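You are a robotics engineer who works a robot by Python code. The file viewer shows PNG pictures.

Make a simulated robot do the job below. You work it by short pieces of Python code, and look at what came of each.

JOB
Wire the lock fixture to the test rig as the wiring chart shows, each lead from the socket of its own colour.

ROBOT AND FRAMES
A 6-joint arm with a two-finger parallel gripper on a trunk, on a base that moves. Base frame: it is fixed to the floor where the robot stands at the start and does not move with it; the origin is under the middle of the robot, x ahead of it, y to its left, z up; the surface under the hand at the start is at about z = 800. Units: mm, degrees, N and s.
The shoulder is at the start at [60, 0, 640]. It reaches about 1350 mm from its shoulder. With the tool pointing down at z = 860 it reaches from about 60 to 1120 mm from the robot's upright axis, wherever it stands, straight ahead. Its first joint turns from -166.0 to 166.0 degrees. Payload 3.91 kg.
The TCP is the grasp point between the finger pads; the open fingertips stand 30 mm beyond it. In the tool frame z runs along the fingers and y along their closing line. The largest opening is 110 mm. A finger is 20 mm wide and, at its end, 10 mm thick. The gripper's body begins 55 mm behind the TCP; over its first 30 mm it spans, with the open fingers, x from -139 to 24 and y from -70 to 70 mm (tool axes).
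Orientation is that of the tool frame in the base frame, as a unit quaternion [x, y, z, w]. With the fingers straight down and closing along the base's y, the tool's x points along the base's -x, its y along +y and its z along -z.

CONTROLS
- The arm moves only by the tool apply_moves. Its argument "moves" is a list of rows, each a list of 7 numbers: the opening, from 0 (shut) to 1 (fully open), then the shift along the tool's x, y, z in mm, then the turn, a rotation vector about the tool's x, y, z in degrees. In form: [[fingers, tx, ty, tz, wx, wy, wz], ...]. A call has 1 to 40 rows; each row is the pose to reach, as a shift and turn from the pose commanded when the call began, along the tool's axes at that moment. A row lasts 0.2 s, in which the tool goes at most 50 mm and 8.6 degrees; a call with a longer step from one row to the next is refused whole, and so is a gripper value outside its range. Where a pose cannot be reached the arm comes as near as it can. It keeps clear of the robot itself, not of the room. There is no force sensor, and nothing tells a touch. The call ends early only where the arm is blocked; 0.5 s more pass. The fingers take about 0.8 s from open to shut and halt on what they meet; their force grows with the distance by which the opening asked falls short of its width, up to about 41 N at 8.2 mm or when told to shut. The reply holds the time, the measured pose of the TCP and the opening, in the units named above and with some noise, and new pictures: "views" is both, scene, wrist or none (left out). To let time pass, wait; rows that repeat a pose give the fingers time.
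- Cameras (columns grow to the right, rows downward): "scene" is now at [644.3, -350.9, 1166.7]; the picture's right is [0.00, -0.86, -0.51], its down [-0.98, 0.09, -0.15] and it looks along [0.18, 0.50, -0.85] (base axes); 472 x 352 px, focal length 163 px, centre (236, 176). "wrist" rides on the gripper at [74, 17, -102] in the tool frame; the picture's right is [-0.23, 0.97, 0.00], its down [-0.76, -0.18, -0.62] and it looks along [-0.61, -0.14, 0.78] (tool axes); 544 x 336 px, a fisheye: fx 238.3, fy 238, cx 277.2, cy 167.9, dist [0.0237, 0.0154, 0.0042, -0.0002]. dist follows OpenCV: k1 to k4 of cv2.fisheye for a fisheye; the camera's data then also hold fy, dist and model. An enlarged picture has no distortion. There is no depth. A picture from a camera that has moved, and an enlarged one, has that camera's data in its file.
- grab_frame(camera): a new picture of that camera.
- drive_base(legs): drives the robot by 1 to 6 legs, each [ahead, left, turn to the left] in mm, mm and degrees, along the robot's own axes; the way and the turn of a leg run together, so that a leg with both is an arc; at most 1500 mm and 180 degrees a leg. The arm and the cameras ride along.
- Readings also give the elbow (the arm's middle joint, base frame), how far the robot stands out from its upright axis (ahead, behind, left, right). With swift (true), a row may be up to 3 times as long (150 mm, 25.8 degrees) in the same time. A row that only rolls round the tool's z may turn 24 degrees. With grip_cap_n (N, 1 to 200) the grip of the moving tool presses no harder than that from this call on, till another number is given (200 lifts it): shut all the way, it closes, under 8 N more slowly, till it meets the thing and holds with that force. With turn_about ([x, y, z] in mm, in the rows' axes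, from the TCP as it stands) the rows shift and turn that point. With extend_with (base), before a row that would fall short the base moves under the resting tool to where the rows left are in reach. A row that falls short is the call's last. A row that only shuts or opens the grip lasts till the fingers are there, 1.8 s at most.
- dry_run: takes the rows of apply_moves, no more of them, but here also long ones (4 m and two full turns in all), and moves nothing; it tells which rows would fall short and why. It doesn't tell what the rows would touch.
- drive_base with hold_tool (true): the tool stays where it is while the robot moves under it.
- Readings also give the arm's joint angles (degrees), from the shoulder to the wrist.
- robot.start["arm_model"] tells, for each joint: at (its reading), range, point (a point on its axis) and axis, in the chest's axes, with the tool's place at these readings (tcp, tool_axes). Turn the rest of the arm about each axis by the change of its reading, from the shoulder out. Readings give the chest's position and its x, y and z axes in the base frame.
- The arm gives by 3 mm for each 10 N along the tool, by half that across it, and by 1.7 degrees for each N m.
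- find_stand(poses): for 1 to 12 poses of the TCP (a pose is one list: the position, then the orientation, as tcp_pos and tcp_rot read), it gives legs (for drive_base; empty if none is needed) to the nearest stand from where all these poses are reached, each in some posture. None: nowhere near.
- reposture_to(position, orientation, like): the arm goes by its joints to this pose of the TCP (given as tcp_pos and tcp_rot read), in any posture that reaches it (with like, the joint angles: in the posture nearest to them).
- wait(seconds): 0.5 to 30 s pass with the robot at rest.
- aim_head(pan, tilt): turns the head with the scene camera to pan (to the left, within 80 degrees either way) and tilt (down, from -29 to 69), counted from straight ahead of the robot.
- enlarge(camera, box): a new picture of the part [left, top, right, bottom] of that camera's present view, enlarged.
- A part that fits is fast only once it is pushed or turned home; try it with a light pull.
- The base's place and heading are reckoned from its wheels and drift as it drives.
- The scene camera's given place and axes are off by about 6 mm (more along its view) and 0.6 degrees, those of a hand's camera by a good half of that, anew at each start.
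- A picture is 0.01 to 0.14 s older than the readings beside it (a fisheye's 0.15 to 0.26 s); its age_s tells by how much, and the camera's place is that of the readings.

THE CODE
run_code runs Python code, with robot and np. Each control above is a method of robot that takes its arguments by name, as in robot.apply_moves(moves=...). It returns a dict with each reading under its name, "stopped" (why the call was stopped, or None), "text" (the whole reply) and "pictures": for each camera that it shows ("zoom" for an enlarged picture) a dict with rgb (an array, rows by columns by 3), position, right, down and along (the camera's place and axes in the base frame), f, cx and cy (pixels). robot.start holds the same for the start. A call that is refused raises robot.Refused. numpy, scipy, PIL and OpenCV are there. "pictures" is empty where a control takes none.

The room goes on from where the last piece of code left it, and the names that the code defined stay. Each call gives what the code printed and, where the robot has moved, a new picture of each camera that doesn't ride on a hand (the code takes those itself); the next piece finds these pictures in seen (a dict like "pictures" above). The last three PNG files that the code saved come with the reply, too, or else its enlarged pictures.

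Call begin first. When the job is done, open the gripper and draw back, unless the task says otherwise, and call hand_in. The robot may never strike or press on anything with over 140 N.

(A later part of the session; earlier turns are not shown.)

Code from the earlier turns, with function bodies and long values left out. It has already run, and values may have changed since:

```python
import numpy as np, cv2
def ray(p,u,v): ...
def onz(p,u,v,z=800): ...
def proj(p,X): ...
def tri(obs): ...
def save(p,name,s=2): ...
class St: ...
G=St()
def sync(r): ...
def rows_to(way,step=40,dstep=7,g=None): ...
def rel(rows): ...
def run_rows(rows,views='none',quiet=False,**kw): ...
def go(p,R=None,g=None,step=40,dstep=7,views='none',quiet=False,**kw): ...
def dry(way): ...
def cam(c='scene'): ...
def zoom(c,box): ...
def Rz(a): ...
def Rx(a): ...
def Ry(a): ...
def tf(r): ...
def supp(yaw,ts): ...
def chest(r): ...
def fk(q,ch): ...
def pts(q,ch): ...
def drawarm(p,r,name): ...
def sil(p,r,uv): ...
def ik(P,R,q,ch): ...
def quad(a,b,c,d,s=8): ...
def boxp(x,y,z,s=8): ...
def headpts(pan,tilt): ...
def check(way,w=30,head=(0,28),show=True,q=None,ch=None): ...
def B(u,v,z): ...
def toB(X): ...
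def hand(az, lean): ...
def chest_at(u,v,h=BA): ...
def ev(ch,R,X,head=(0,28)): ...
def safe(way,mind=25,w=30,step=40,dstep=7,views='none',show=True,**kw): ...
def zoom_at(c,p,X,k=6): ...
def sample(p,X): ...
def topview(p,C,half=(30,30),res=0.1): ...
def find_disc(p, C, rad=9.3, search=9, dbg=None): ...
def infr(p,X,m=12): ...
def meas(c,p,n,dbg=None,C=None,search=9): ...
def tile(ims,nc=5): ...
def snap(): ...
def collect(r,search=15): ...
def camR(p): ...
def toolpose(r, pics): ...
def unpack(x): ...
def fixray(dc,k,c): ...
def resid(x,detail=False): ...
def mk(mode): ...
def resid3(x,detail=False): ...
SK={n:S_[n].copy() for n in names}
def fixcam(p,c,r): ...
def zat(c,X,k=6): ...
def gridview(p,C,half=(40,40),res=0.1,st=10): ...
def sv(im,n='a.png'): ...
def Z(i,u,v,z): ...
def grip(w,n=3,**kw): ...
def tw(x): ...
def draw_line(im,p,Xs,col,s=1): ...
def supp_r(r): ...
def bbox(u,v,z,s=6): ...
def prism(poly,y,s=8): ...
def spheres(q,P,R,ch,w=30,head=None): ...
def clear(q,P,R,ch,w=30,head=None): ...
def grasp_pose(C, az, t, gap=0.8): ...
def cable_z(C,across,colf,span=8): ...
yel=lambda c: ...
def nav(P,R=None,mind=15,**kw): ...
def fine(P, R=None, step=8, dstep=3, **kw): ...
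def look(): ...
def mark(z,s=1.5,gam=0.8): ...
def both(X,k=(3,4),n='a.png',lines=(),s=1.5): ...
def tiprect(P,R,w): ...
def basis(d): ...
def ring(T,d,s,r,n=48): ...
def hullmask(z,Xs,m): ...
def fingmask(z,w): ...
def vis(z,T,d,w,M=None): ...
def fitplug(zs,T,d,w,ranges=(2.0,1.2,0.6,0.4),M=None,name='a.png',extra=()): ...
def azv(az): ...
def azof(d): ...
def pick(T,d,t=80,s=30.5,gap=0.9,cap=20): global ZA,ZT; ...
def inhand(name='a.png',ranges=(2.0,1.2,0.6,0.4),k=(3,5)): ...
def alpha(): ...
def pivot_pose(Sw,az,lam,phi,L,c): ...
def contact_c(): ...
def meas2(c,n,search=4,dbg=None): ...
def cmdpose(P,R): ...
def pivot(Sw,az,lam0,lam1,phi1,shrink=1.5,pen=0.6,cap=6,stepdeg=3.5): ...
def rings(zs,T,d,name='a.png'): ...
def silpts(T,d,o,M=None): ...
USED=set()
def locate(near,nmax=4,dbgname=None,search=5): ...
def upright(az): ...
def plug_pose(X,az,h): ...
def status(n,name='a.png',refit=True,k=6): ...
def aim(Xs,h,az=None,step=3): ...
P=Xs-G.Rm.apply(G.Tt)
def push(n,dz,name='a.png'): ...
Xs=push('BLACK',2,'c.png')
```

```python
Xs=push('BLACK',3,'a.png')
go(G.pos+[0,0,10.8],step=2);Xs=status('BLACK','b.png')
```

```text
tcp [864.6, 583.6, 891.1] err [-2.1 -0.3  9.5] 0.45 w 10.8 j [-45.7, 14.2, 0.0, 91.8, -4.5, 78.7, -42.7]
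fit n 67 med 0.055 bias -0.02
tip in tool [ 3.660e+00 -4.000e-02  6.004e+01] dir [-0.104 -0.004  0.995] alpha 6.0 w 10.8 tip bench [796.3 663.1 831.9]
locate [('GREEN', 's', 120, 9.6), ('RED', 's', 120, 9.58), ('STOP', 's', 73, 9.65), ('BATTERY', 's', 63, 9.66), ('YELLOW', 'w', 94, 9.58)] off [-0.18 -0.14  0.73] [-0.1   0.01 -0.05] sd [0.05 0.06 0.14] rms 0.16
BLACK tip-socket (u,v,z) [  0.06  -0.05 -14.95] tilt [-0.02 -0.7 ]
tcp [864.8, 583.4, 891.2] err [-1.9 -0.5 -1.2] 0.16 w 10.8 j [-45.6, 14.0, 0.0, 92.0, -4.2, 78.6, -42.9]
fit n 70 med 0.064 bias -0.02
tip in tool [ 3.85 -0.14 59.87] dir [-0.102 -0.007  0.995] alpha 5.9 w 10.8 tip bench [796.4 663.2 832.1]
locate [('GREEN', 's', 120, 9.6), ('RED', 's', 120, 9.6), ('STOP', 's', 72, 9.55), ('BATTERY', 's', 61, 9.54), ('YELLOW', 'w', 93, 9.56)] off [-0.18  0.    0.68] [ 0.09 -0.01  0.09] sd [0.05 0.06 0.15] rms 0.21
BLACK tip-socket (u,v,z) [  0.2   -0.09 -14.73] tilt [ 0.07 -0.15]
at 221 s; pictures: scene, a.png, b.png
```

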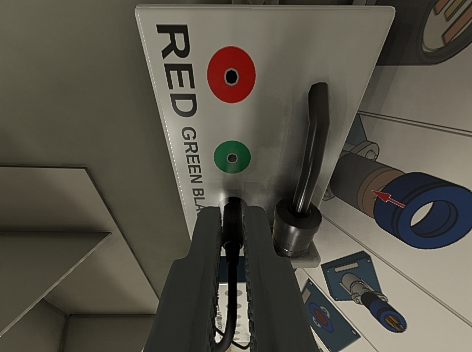

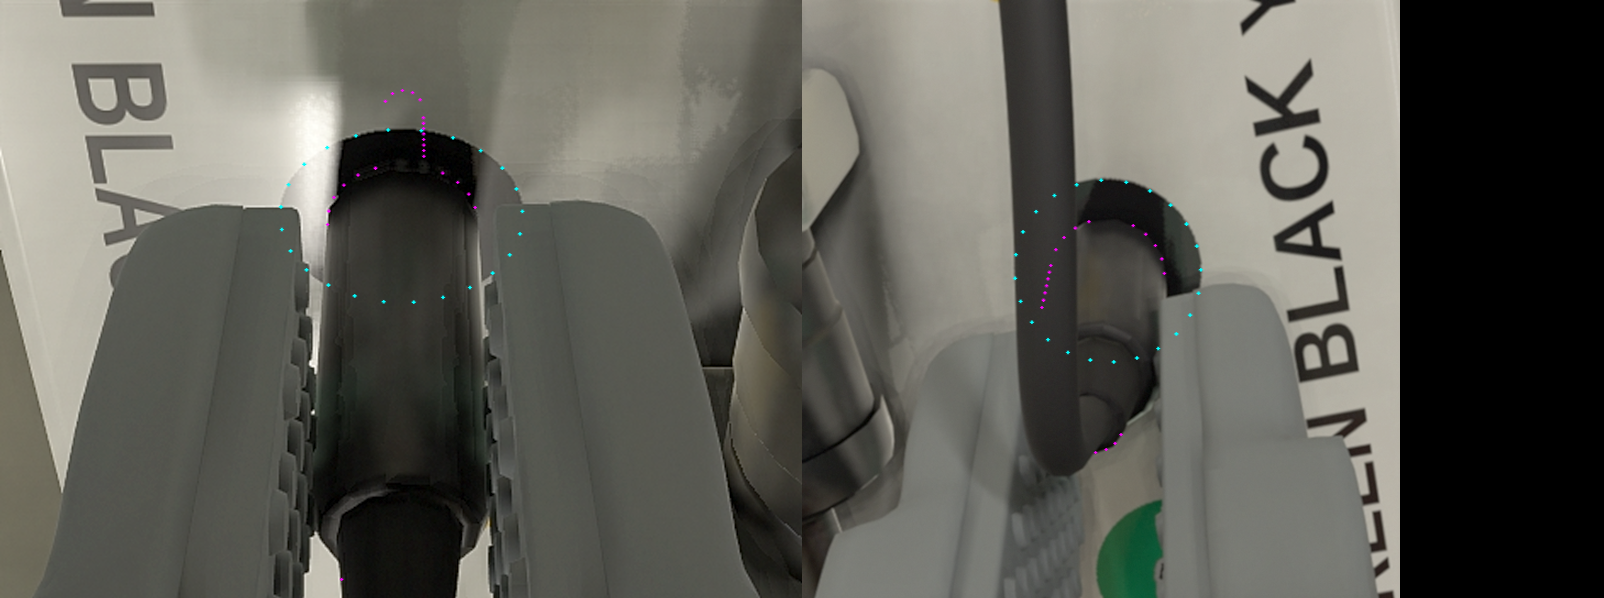

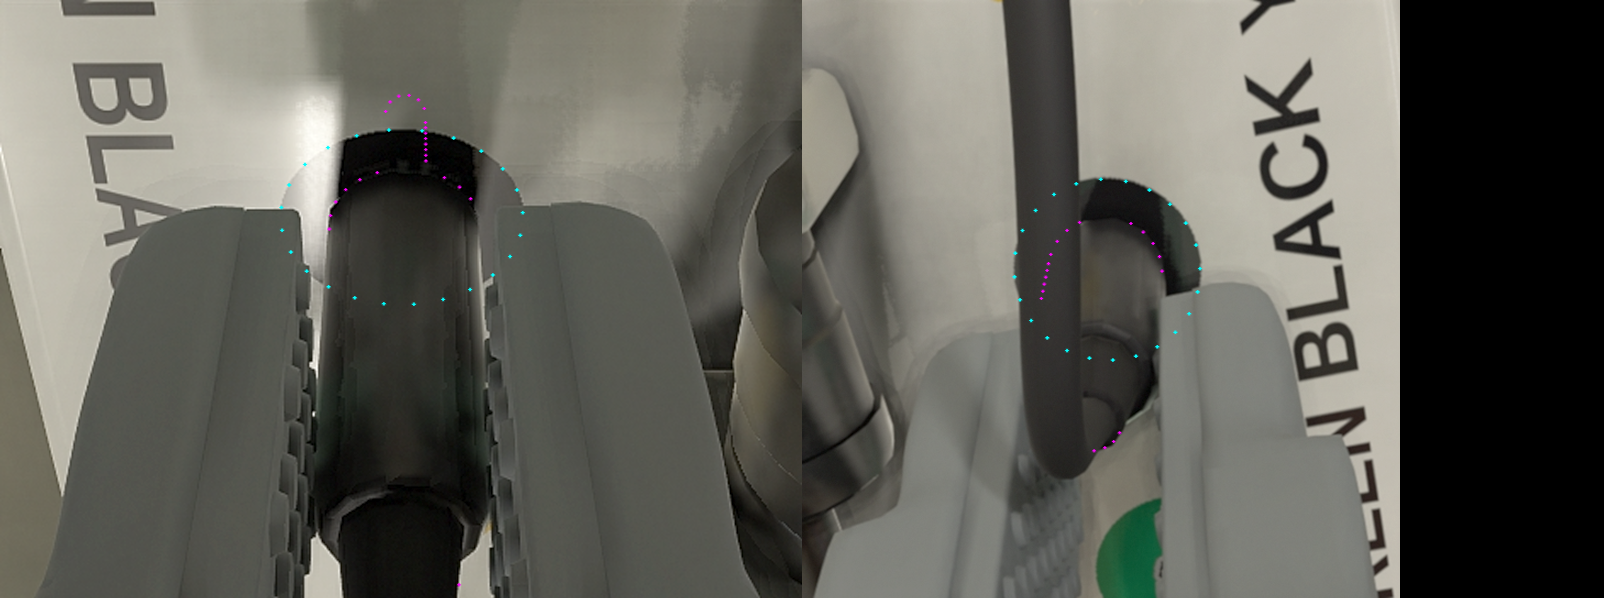

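```python
def release(n,up=60):
    go(G.pos+[0,0,-3],step=2,quiet=True);go(G.pos+[0,0,1.5],step=2,quiet=True);grip(17,4)
    back=G.R.apply([-1,0,0]);back[2]=0
    run_rows(rows_to([(G.pos+[0,0,25]+back*3,None),(G.pos+[0,0,up]+back*15,None)],6));USED.add(n)
release('BLACK')
look();i1=G.S['rgb']
grip(110,4)
nav(B(800,560,1060),hand(45,0));nav(B(830,440,1060),hand(0,0))
look();save(G.S,'a.png',3);sv(i1,'b.png')
```

```text
grip 16.5 None
tcp [866.2, 598.2, 950.0] err [-2.2 -0.5 -0.9] 0.22 w 16.5 j [-46.4, 14.1, 0.0, 85.4, -4.1, 84.9, -42.6]
grip 110.0 None
rows 10 unreach 0 q [-37.   4.   0.  87.   0.  89.  -8.] [(56, ('fing', 'fix'), 0), (59, ('fing', 'ichart'), 0), (61, ('upper', 'wchart'), 0), (86, ('fore', 'wchart'), 0)]
tcp [854.0, 470.9, 1060.9] err [-1.8  0.6  0.9] 0.15 w 110.0 j [-37.1, 4.1, 0.0, 86.6, 0.0, 89.0, -7.7]
rows 9 unreach 0 q [-26.   1.   0.  91.   0.  88.  26.] [(89, ('upper', 'wchart'), 0), (94, ('head', 'ichart'), 8), (114, ('head', 'wall'), 7), (116, ('wcam', 'wchart'), 0)]
tcp [871.3, 347.6, 1059.9] err [-1.4 -0.2 -0.1] 0.29 w 110.0 j [-26.2, 0.5, 0.0, 90.7, 0.1, 88.5, 26.3]
at 233 s; pictures: scene, a.png, b.png
```

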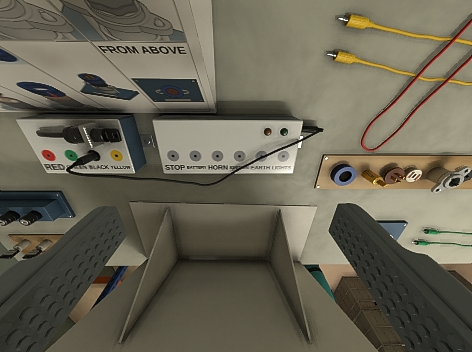

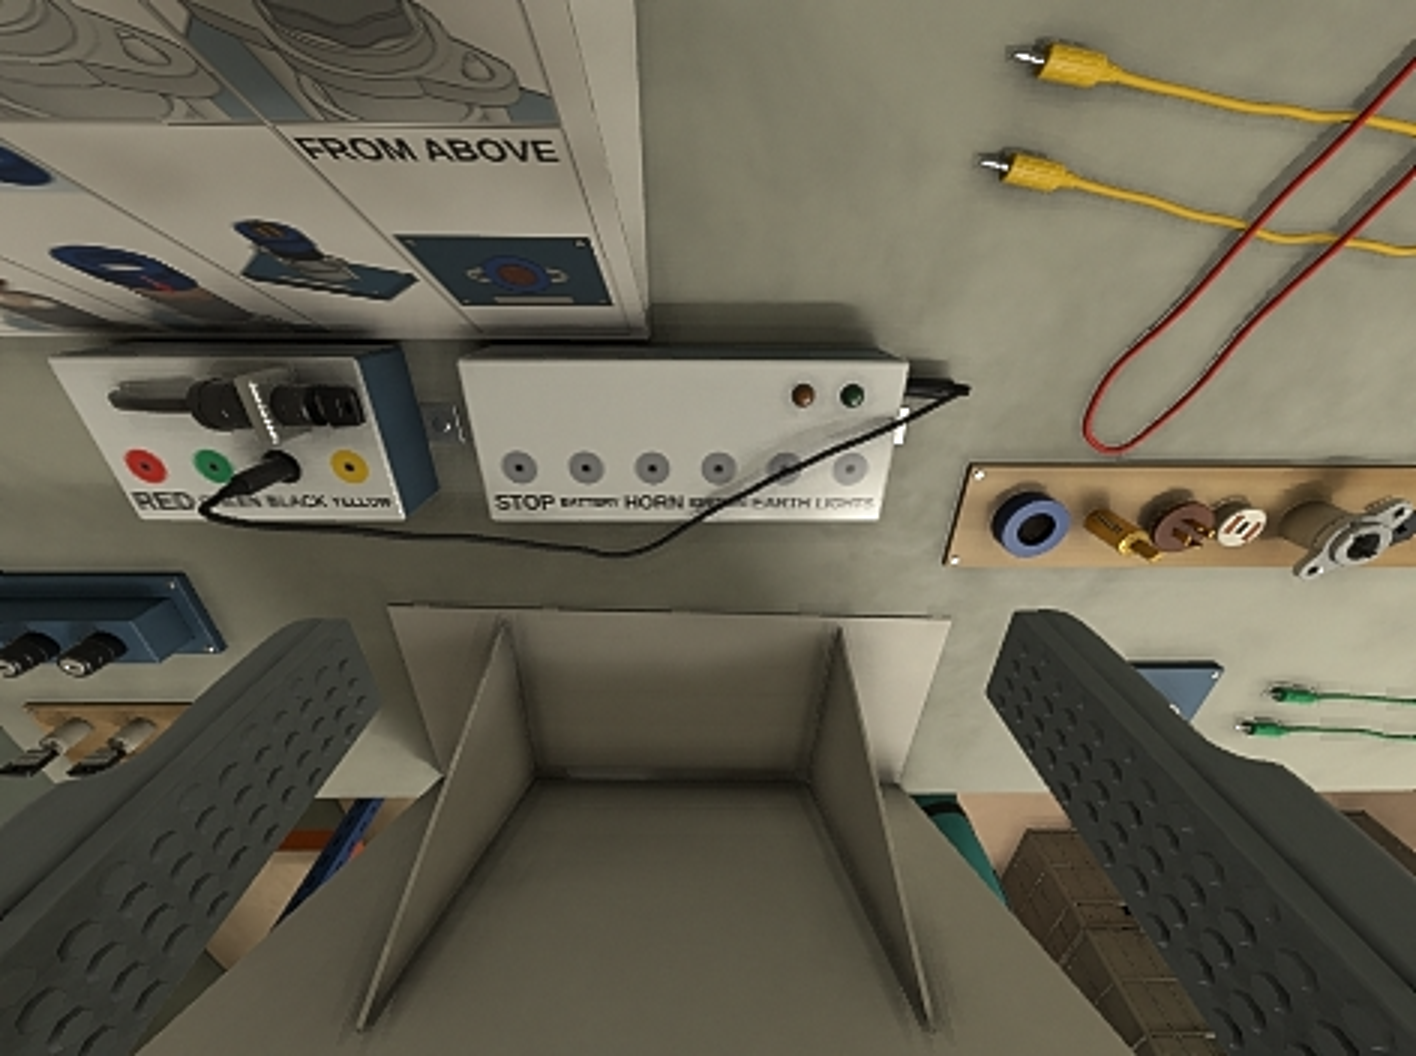

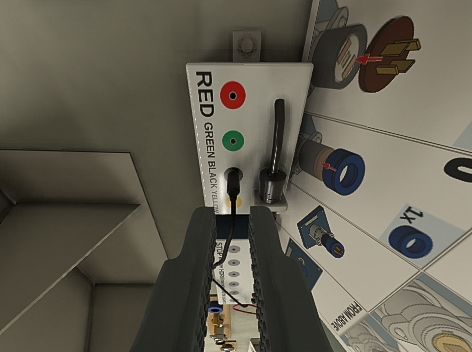

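```python
nav(B(850,280,980),hand(0,0))
look();Xb=B(830,305,810)
zs=both(Xb,k=(2.5,4));save(G.S,'b.png',2.5)
```

```text
rows 9 unreach 0 q [-10.  -2.   0. 102.   0.  80.  11.] [(85, ('head', 'ichart'), 1), (94, ('head', 'wall'), 8), (95, ('fing', 'rig'), 8), (100, ('upper', 'wchart'), 0)]
tcp [875.2, 188.4, 979.9] err [-0.1  1.8 -0.1] 0.21 w 110.0 j [-10.8, -2.5, 0.0, 102.2, 0.1, 80.0, 10.8]
at 235 s; pictures: scene, a.png, b.png
```

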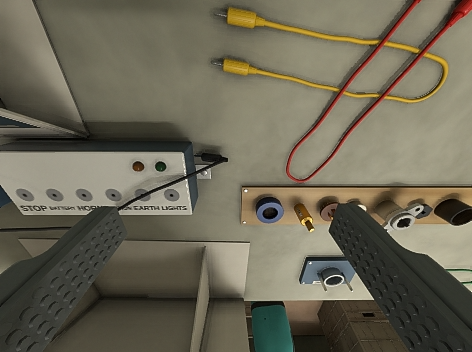

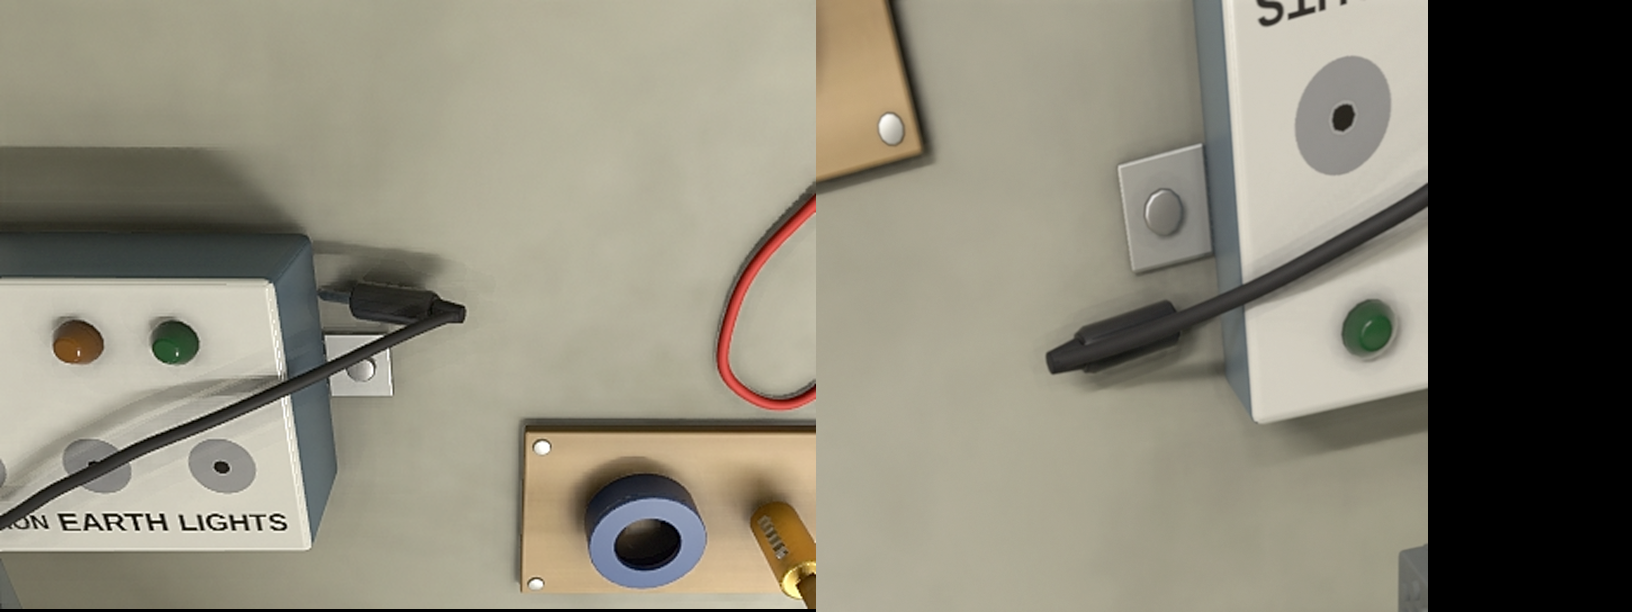

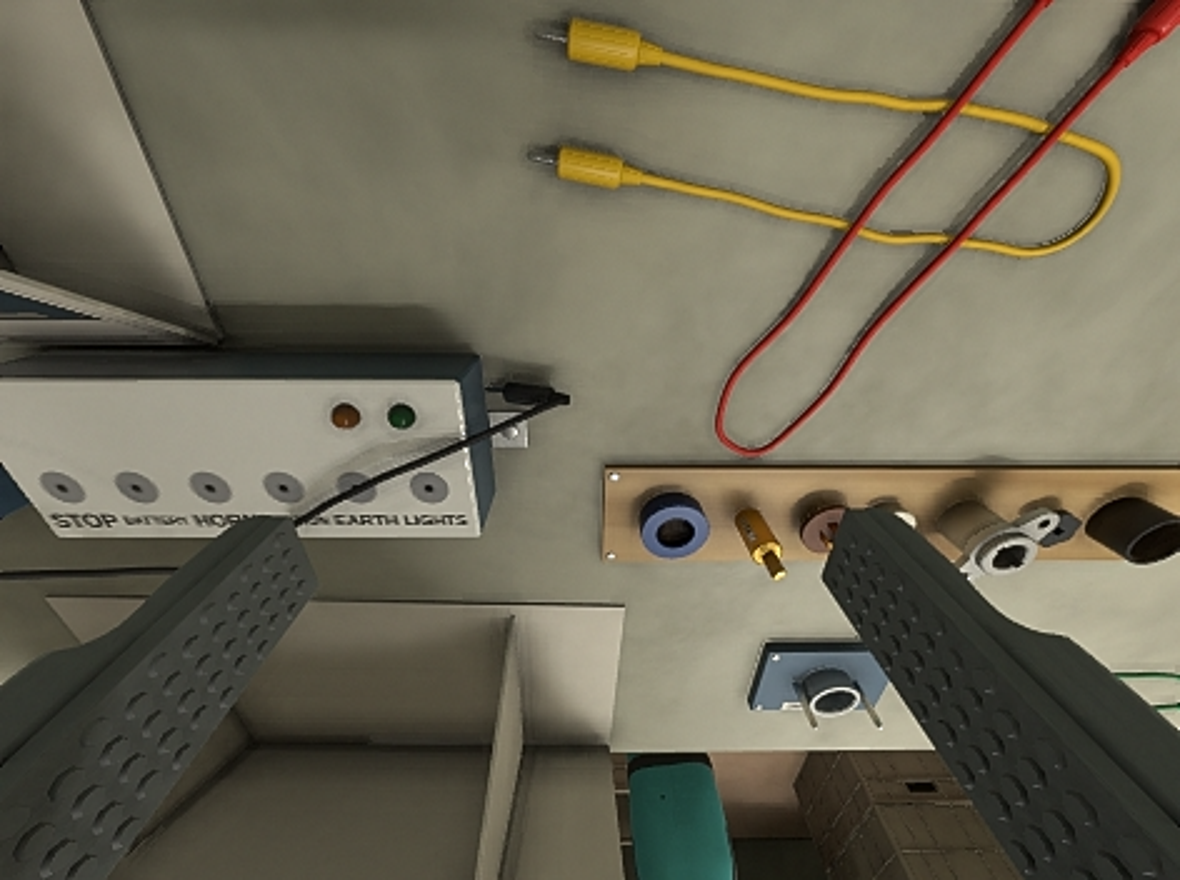

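```python
sS,sW=1.5*544/472,1.5*0.75
def tp(a,b): return tri([(zs[0],a[0]/sS,a[1]/sS),(zs[1],(b[0]-816)/sW,b[1]/sW)])
rear,e=tp((463,314),(1052,362));print(toB(rear),e)
ff,e=tp((355,299),(1168,322));print(toB(ff),e)
d=(ff-rear)/np.linalg.norm(ff-rear);print(np.linalg.norm(ff-rear));T=rear+d*51
zs2=[zat('scene',T-d*25,6),zat('wrist',T-d*25,6)]
T,d=fitplug(zs2,T,d,110,ranges=(2,1.2,.6,.4));print(toB(T),azof(d),np.degrees(np.arcsin(d[2])))
rings(zs2,T,d,'b.png')
```

```text
[830.44587006 287.82165522 819.24082575] [0.3944193990093064, 0.3944193990092436]
[830.40100998 321.21256331 806.77319997] [0.917024667903462, 0.9170246679035878]
35.64262121928281
fit n 247 med 0.066 bias -0.06
[829.84365026 334.71900964 800.92421429] 90.92481893558625 -22.502705859056036
at 235 s; pictures: a.png, b.png
```

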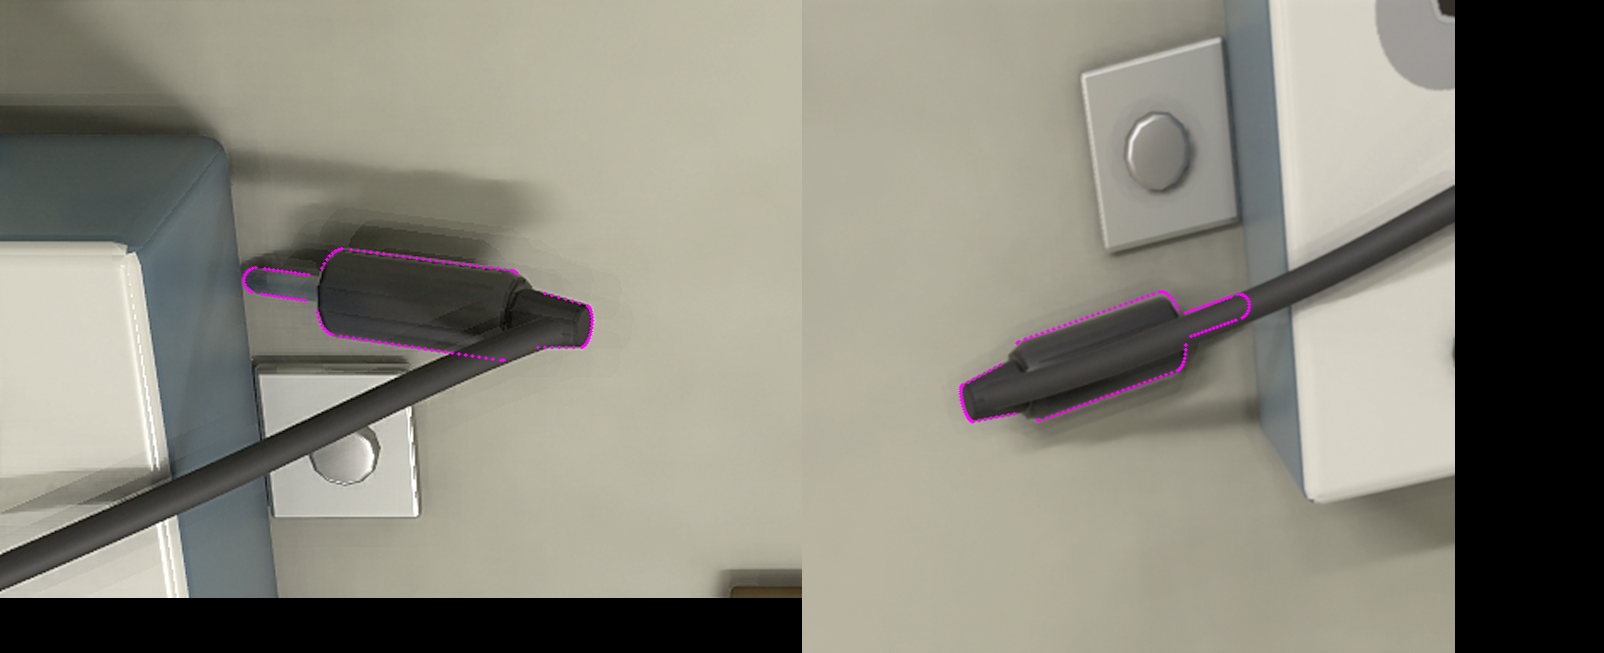

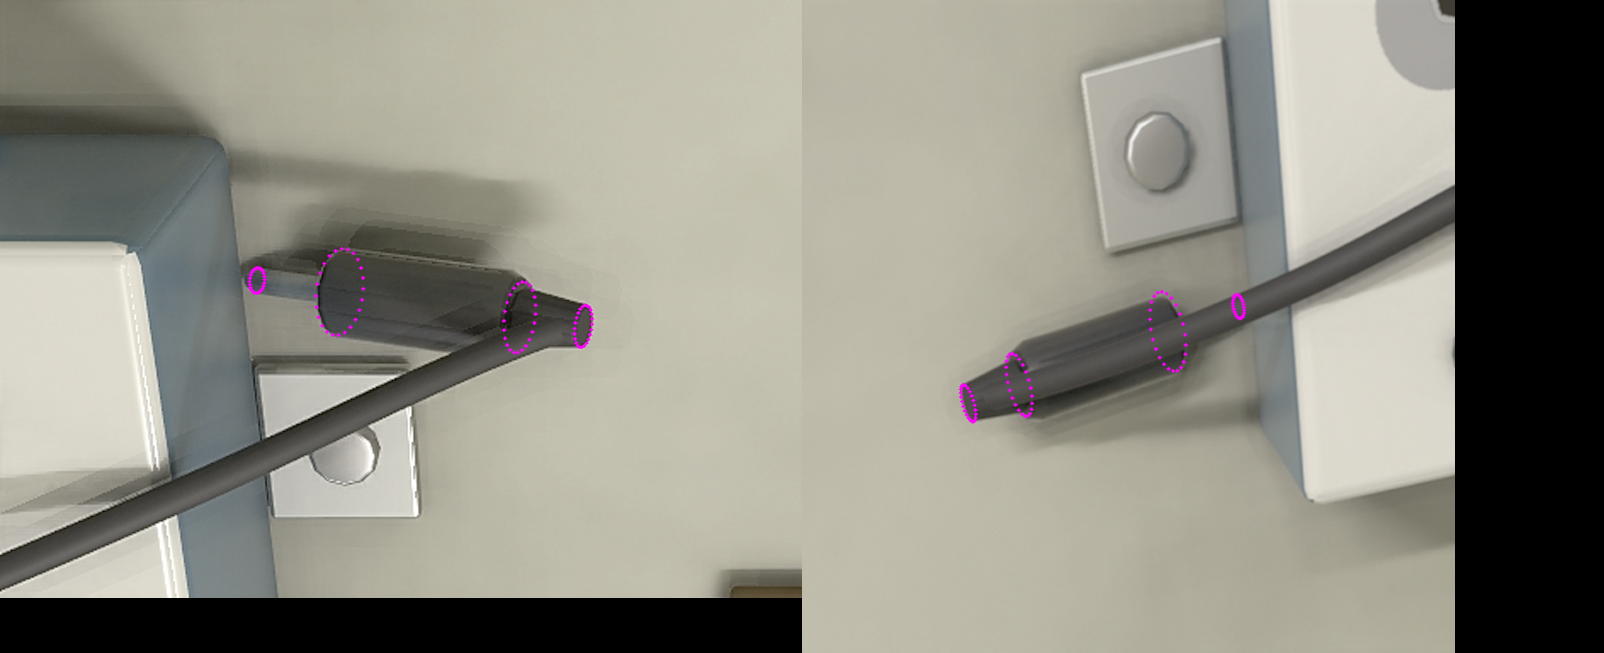

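```python
def gp2(T,d,side,lean,s=33,zc=23.5,xc=0):
    # side +1: head toward the pin; -1: wrist camera toward the pin. lean = tilt of the wrist away from the pin
    az=azof(d);R=hand(az,-lean) if side>0 else hand(az-180,lean)
    return T-d*s-R.apply([xc,0,zc]),R
grip(24,4)
P,R=gp2(T,d,-1,30)
nav(B(850,260,960),hand(-89,15))
check([(P-R.apply([0,0,30]),R),(P,R)],w=24)
nav(P-R.apply([0,0,30]),R,step=15,mind=10)
look();zs2=[zat('scene',T-d*25,4),zat('wrist',T-d*25,6)]
T,d=fitplug(zs2,T,d,24,extra=tiprect(P,R,24));print(toB(T),azof(d),np.degrees(np.arcsin(d[2])))
```

```text
grip 24.0 None
rows 18 unreach 0 q [ -3.  -3.   0. 105.  15.  77.  89.] [(84, ('fing', 'parts'), 17), (85, ('head', 'wall'), 4), (104, ('fing', 'rig'), 12), (104, ('fore', 'wchart'), 17)]
tcp [873.2, 166.5, 960.4] err [ 0.1 -0.2  0.4] 0.14 w 24.0 j [-3.5, -2.9, 0.0, 105.5, 15.2, 77.1, 89.2]
rows 8 unreach 0 q [ -2.  -1.   0. 119.  34.  65.  76.] [(8, ('body', 'parts'), 7), (18, ('fing', 'rig'), 7), (19, ('head', 'parts'), 7), (22, ('head', 'table'), 7)]
rows 6 unreach 0 q [ -0.  -2.   0. 117.  33.  68.  76.] [(21, ('body', 'parts'), 5), (29, ('head', 'parts'), 5), (33, ('fing', 'rig'), 5), (35, ('fing', 'parts'), 5)]
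tcp [854.2, 186.1, 860.7] err [-1.7 -0.   0.8] 0.38 w 24.0 j [0.0, -1.8, 0.0, 117.3, 32.7, 68.5, 75.7]
fit n 163 med 0.084 bias 0.02
[828.59437833 332.82956791 799.10428683] 91.02856956478881 -26.016145445161484
at 242 s; pictures: scene, a.png
```

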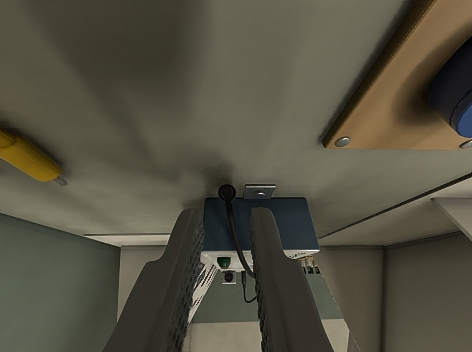

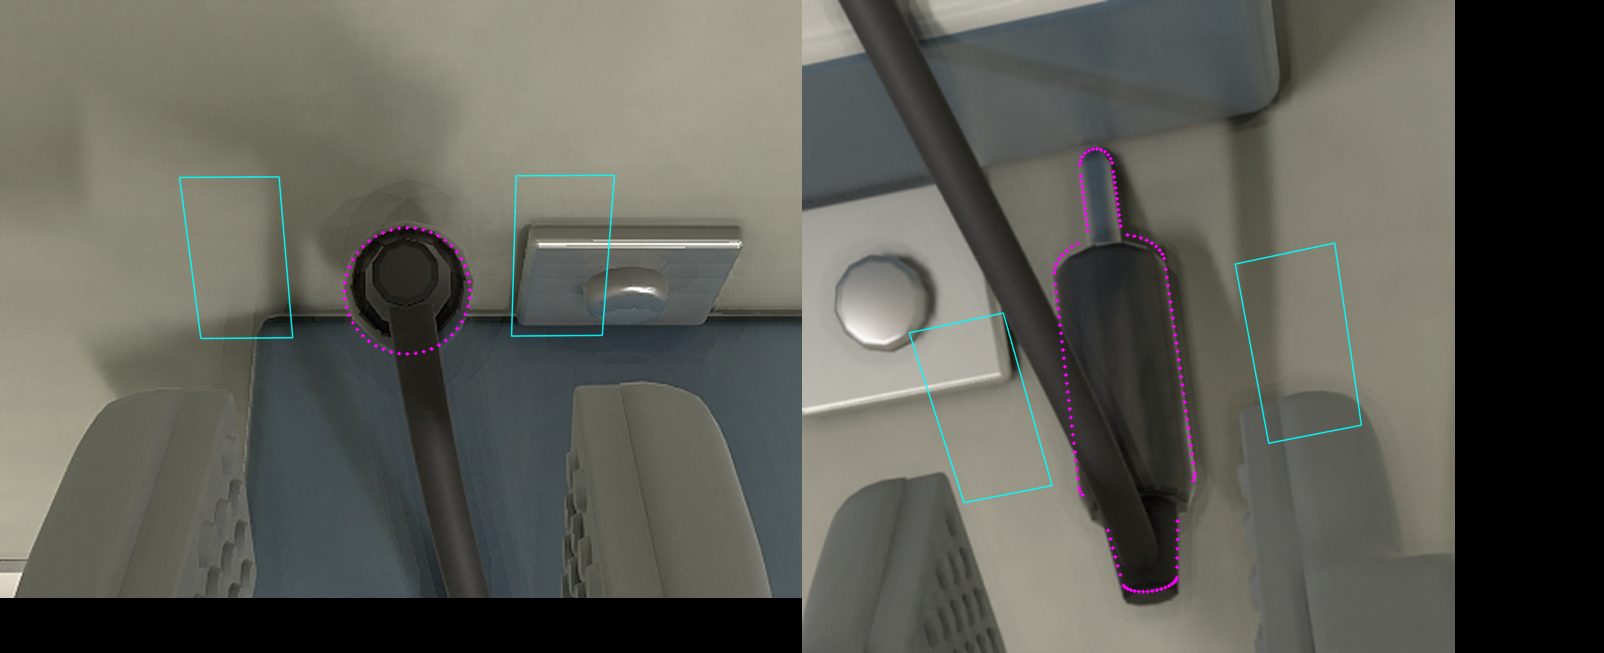

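```python
def tp2(zs,a,b): return tri([(zs[0],a[0]/1.7,a[1]/1.7),(zs[1],(b[0]-802)/1.2,b[1]/1.2)])
rear,e=tp2(zs2,(404,271),(1150,592));print(toB(rear),e)
o,dd=ray(zs2[1],(1096-802)/1.2,150/1.2)
ts=np.arange(100,250,0.05);X=o+np.outer(ts,dd);j=np.argmin(np.abs(X[:,2]-802.2));print(toB(X[j]),np.linalg.norm(X[j]-rear))
d=(X[j]-rear)/np.linalg.norm(X[j]-rear);T=rear+51*d
T,d=fitplug(zs2,T,d,24,ranges=(0.6,0.4));print(toB(T),azof(d),np.degrees(np.arcsin(d[2])))
P,R=gp2(T,d,-1,30);print(toB(P+R.apply([-10,0,30])))
```

```text
[829.1886222  285.78073936 820.26451817] [0.09651686816337071, 0.09651686816336165]
[829.13208733 332.34395357 802.20989225] 49.94102152133081
fit n 176 med 0.069 bias -0.02
[828.96121295 332.37948467 801.46932126] 90.41027801587305 -23.310203600431993
[829.21696713 296.66374079 803.89855508]
at 242 s; pictures: a.png
```

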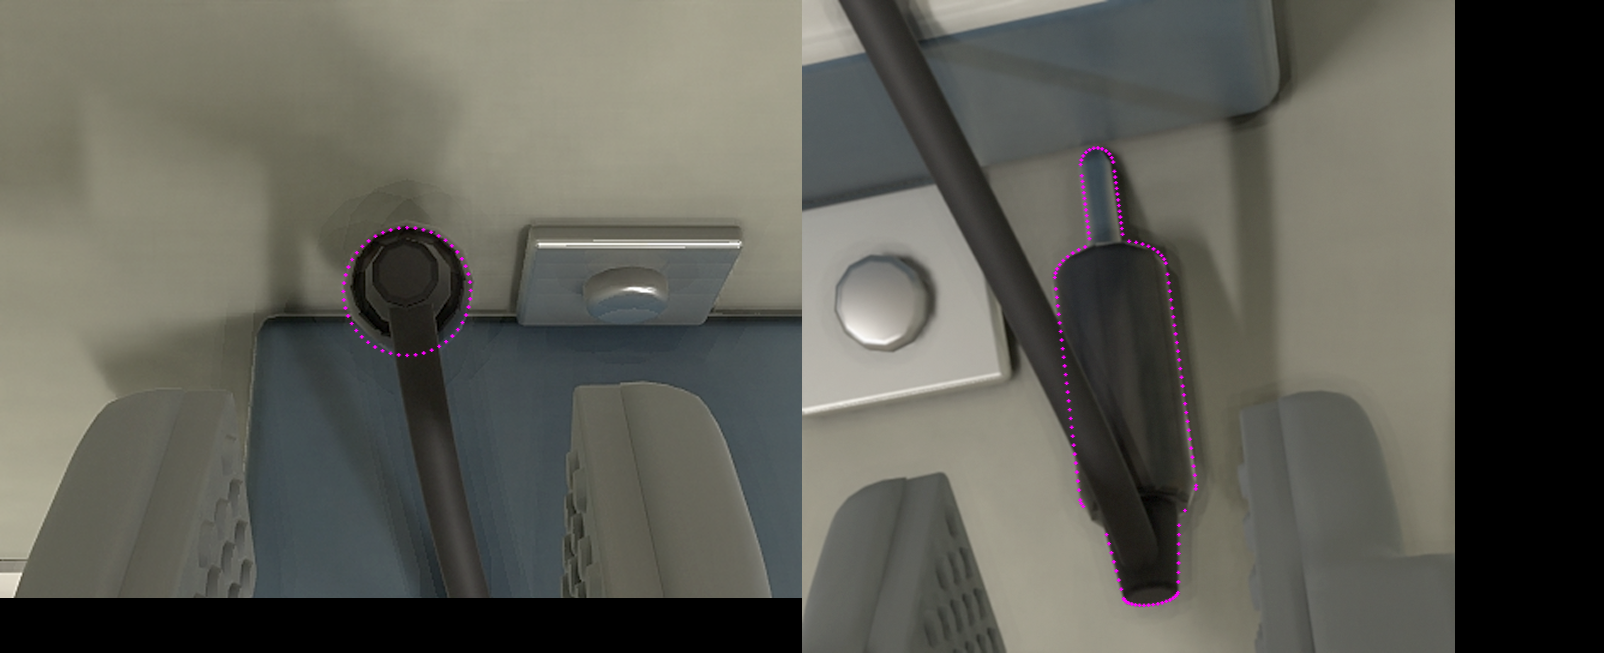

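```python
def pick2(T,d,P,R,cap=20):
    fine(P-R.apply([0,0,12]),R,step=8,quiet=True);fine(P,R,step=4)
    grip(0,7,grip_cap_n=cap)
    G.Tt=R.inv().apply(T-P);G.dt=R.inv().apply(d)
pick2(T,d,P,R)
print(G.Tt,G.dt)
run_rows(rows_to([(G.pos+B(0,-4,4),None),(G.pos+B(0,-8,38),None)],6))
inhand(ranges=(3,2,1.2,.6,.4));print(contact_c())
```

```text
tcp [857.1, 199.5, 835.9] err [-0.4  0.5  1.7] 0.1 w 24.0 j [-1.5, -1.1, 0.0, 119.4, 33.4, 64.6, 76.3]
grip 10.4 None
[ 1.97169176e+01 -8.09925340e-14  4.99621080e+01] [5.97482352e-01 1.12170562e-16 8.01882060e-01]
tcp [855.3, 191.5, 872.4] err [-1.4  0.4  0.2] 0.25 w 10.4 j [-0.7, -2.6, 0.0, 116.8, 32.3, 68.2, 77.9]
fit n 82 med 0.073 bias -0.06
tip in tool [ 2.085e+01 -3.000e-02  4.602e+01] dir [ 0.592 -0.023  0.805] alpha -36.3 w 10.4 tip bench [829.9 323.6 842.9]
(array([ 3.01942228,  0.6813023 , 21.78190924]), np.float64(30.099999999999948), np.float64(19.59999999999993))
at 249 s; pictures: scene, a.png
```

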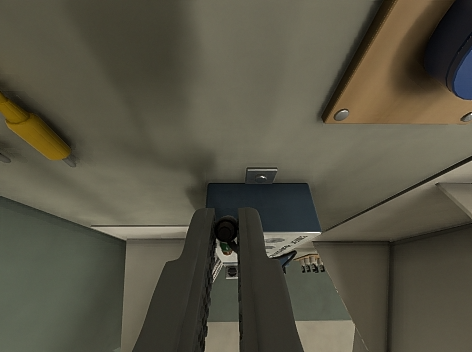

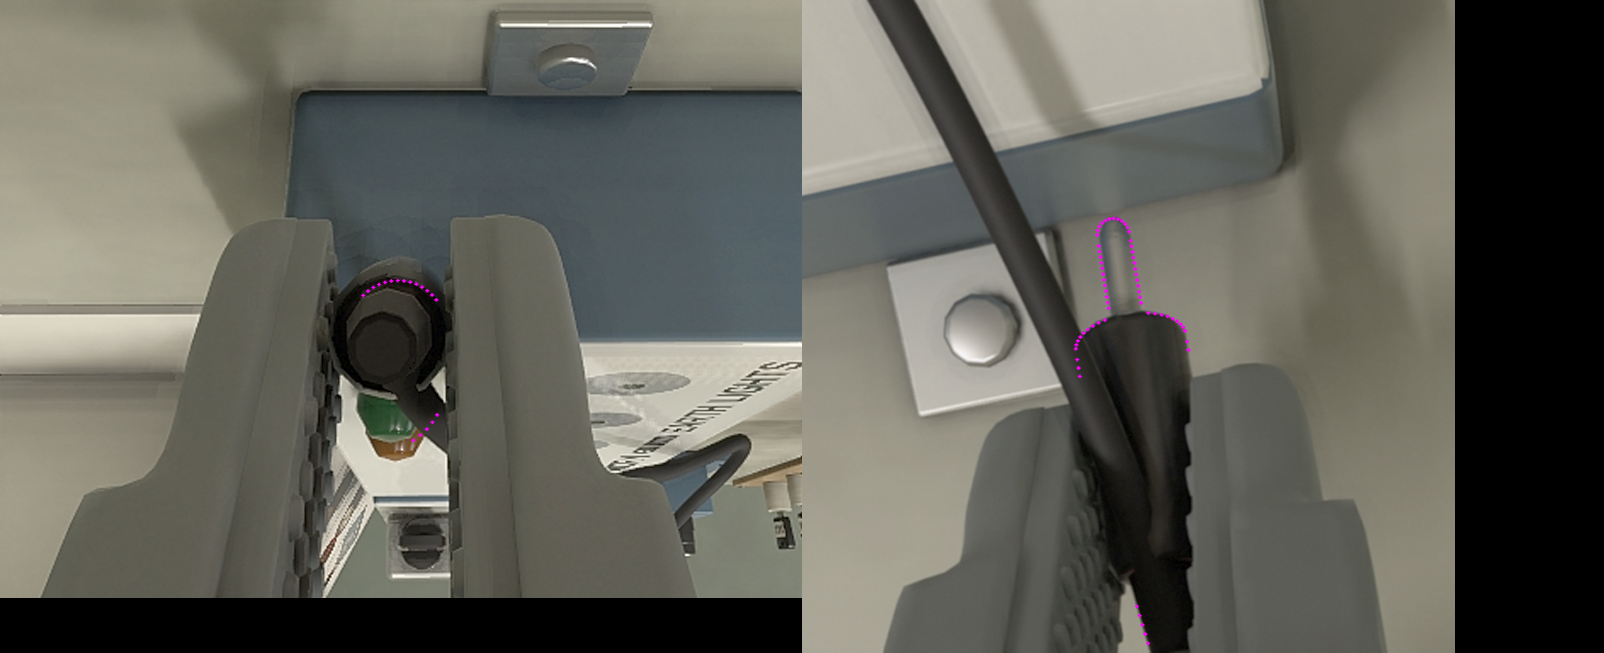

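```python
rear,e=tri([(G.zs[0],382/1.7,342/1.7),(G.zs[1],(1166-802)/1.2,668/1.2)]);print(G.Rm.inv().apply(rear-G.P),e)
T,d=fitplug(G.zs,tw([19.7,0,49.9]),G.Rm.apply([0.597,0,0.802]),10.4,ranges=(0.9,0.6,0.4))
def setin(T,d):
    G.Tt=G.Rm.inv().apply(T-G.P);G.dt=G.Rm.inv().apply(d);print(G.Tt.round(2),G.dt.round(3),'alpha',round(alpha(),1),toB(T).round(1),contact_c())
setin(T,d);rings(G.zs,T,d,'b.png')
```

```text
[-12.38500172  -0.53518304   9.16113126] [0.7849082039935324, 0.7849082039938436]
fit n 97 med 0.062 bias -0.02
[19.95 -0.3  49.12] [ 0.618 -0.014  0.786] alpha -38.2 [829.6 324.3 839.7] (array([-1.55823662e-03,  1.61400227e-01,  2.37224531e+01]), np.float64(32.29999999999995), np.float64(15.199999999999946))
at 249 s; pictures: a.png, b.png
```

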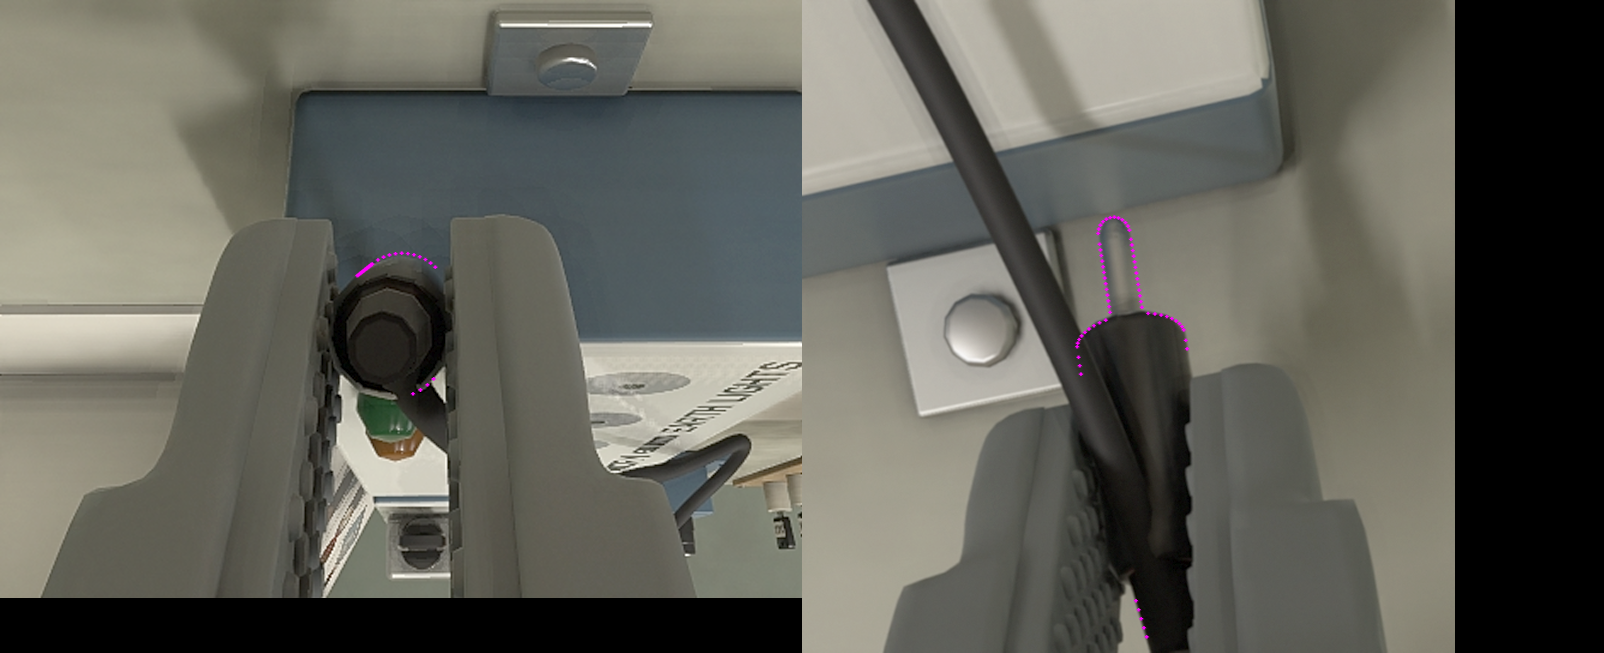

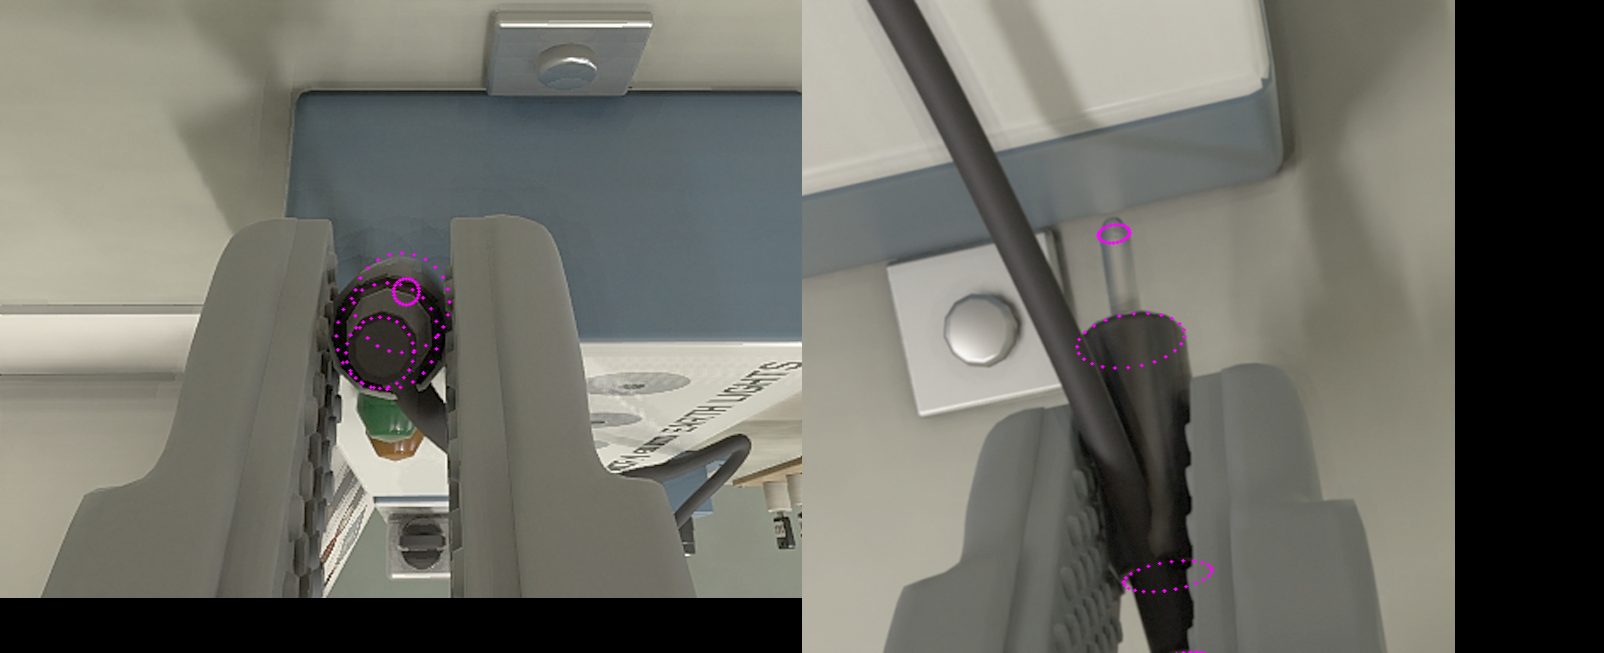

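```python
def pivot_pose(Sw,az,lam,phi,L,c,side=1):
    n=azv(az);R=hand(az,lam) if side>0 else hand(az-180,-lam);ph=np.radians(phi)
    C=Sw+L*(-np.sin(ph)*n+np.cos(ph)*np.array([0,0,1.]));return C-R.apply(c),R
def pivot_c():
    c,sc,ln=contact_c();k=0.25*ln;return c-G.dt*k,sc+k
def pivot(Sw,az,lam0,lam1,phi1,side=1,shrink=1.5,pen=0.6,cap=6,stepdeg=3.5):
    c,sc=pivot_c();L0=sc-1.75;phi0=side*alpha()-lam0;n=int(np.ceil(abs(phi0-phi1)/stepdeg))
    way=[pivot_pose(Sw,az,lam0+(lam1-lam0)*i/n,phi0+(phi1-phi0)*i/n,L0-pen-shrink*i/n,c,side) for i in range(n+1)]
    grip(0,3,grip_cap_n=cap)
    run_rows(rows_to([cmdpose(*w) for w in way],2,3))
    a1=np.radians(phi1+lam1+3)*side;G.dt=np.array([-np.sin(a1),0,np.cos(a1)]);G.Tt=c+G.dt*(sc-shrink*0.5)
def prepivot(Sw,az,lam0,side,gap=5,mind=4):
    c,sc=pivot_c();P,R=pivot_pose(Sw,az,lam0,side*alpha()-lam0,sc-1.75,c,side);return P-azv(az)*gap,R
def wall_right(u=828,z=838):
    return SK['LIGHTS']+G.off+B(u-794.5,-22-1.75,z-846)
G.off=np.zeros(3)
P,R=prepivot(wall_right(),90,0,-1,gap=7)
nav(P,R,step=8,dstep=4,mind=5)
look();locate('LIGHTS')
Sw=wall_right();print(toB(Sw),toB(tw(G.Tt)))
pivot(Sw,90,0,-6,-1,side=-1,shrink=1.2)
go(G.pos-azv(90)*10+[0,0,20],step=5);grip(0,3,grip_cap_n=20)
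print(G.Tt,G.dt)
inhand(ranges=(2.5,1.5,0.8,0.4));print(contact_c())
rings(G.zs,tw(G.Tt),G.Rm.apply(G.dt),'b.png')
```

```text
rows 6 unreach 0 q [-14.  -2.   0. 112.   0.  70. 104.] [(21, ('fing', 'rig'), 5), (28, ('head', 'parts'), 1), (39, ('body', 'parts'), 0), (46, ('fore', 'wchart'), 3)]
tcp [856.5, 212.8, 885.8] err [ 0.6 -1.5  0. ] 0.12 w 10.4 j [-13.7, -2.3, 0.0, 112.1, 0.1, 70.0, 103.8]
locate [('LIGHTS', 'w', 120, 9.71)] off [-1.06 -0.46  0.45] [0. 0. 0.] sd [1.14 0.28 2.85] rms 0.01
[826.92835371 330.87612067 838.48897893] [827.98004557 324.2223923  836.73648289]
grip 10.4 None
tcp [857.3, 241.4, 891.9] err [-0.  -0.4  0. ] 0.32 w 11.5 j [-14.5, -2.5, 0.0, 111.7, 5.7, 69.4, 102.8]
tcp [855.4, 232.5, 911.5] err [-0.8  0.7 -0.4] 0.13 w 11.4 j [-13.6, -3.2, 0.0, 110.3, 5.9, 71.5, 101.9]
grip 10.8 None
[-4.82507786  0.21539208 56.14801733] [-0.06975647  0.          0.99756405]
fit n 76 med 0.06 bias -0.02
tip in tool [-8.08  0.37 54.52] dir [-0.201  0.003  0.98 ] alpha 11.6 w 10.8 tip bench [825.9 320.1 856.5]
(array([-1.52678025,  0.28044297, 22.53159054]), np.float64(32.649999999999935), np.float64(14.49999999999995))
at 258 s; pictures: scene, a.png, b.png
```

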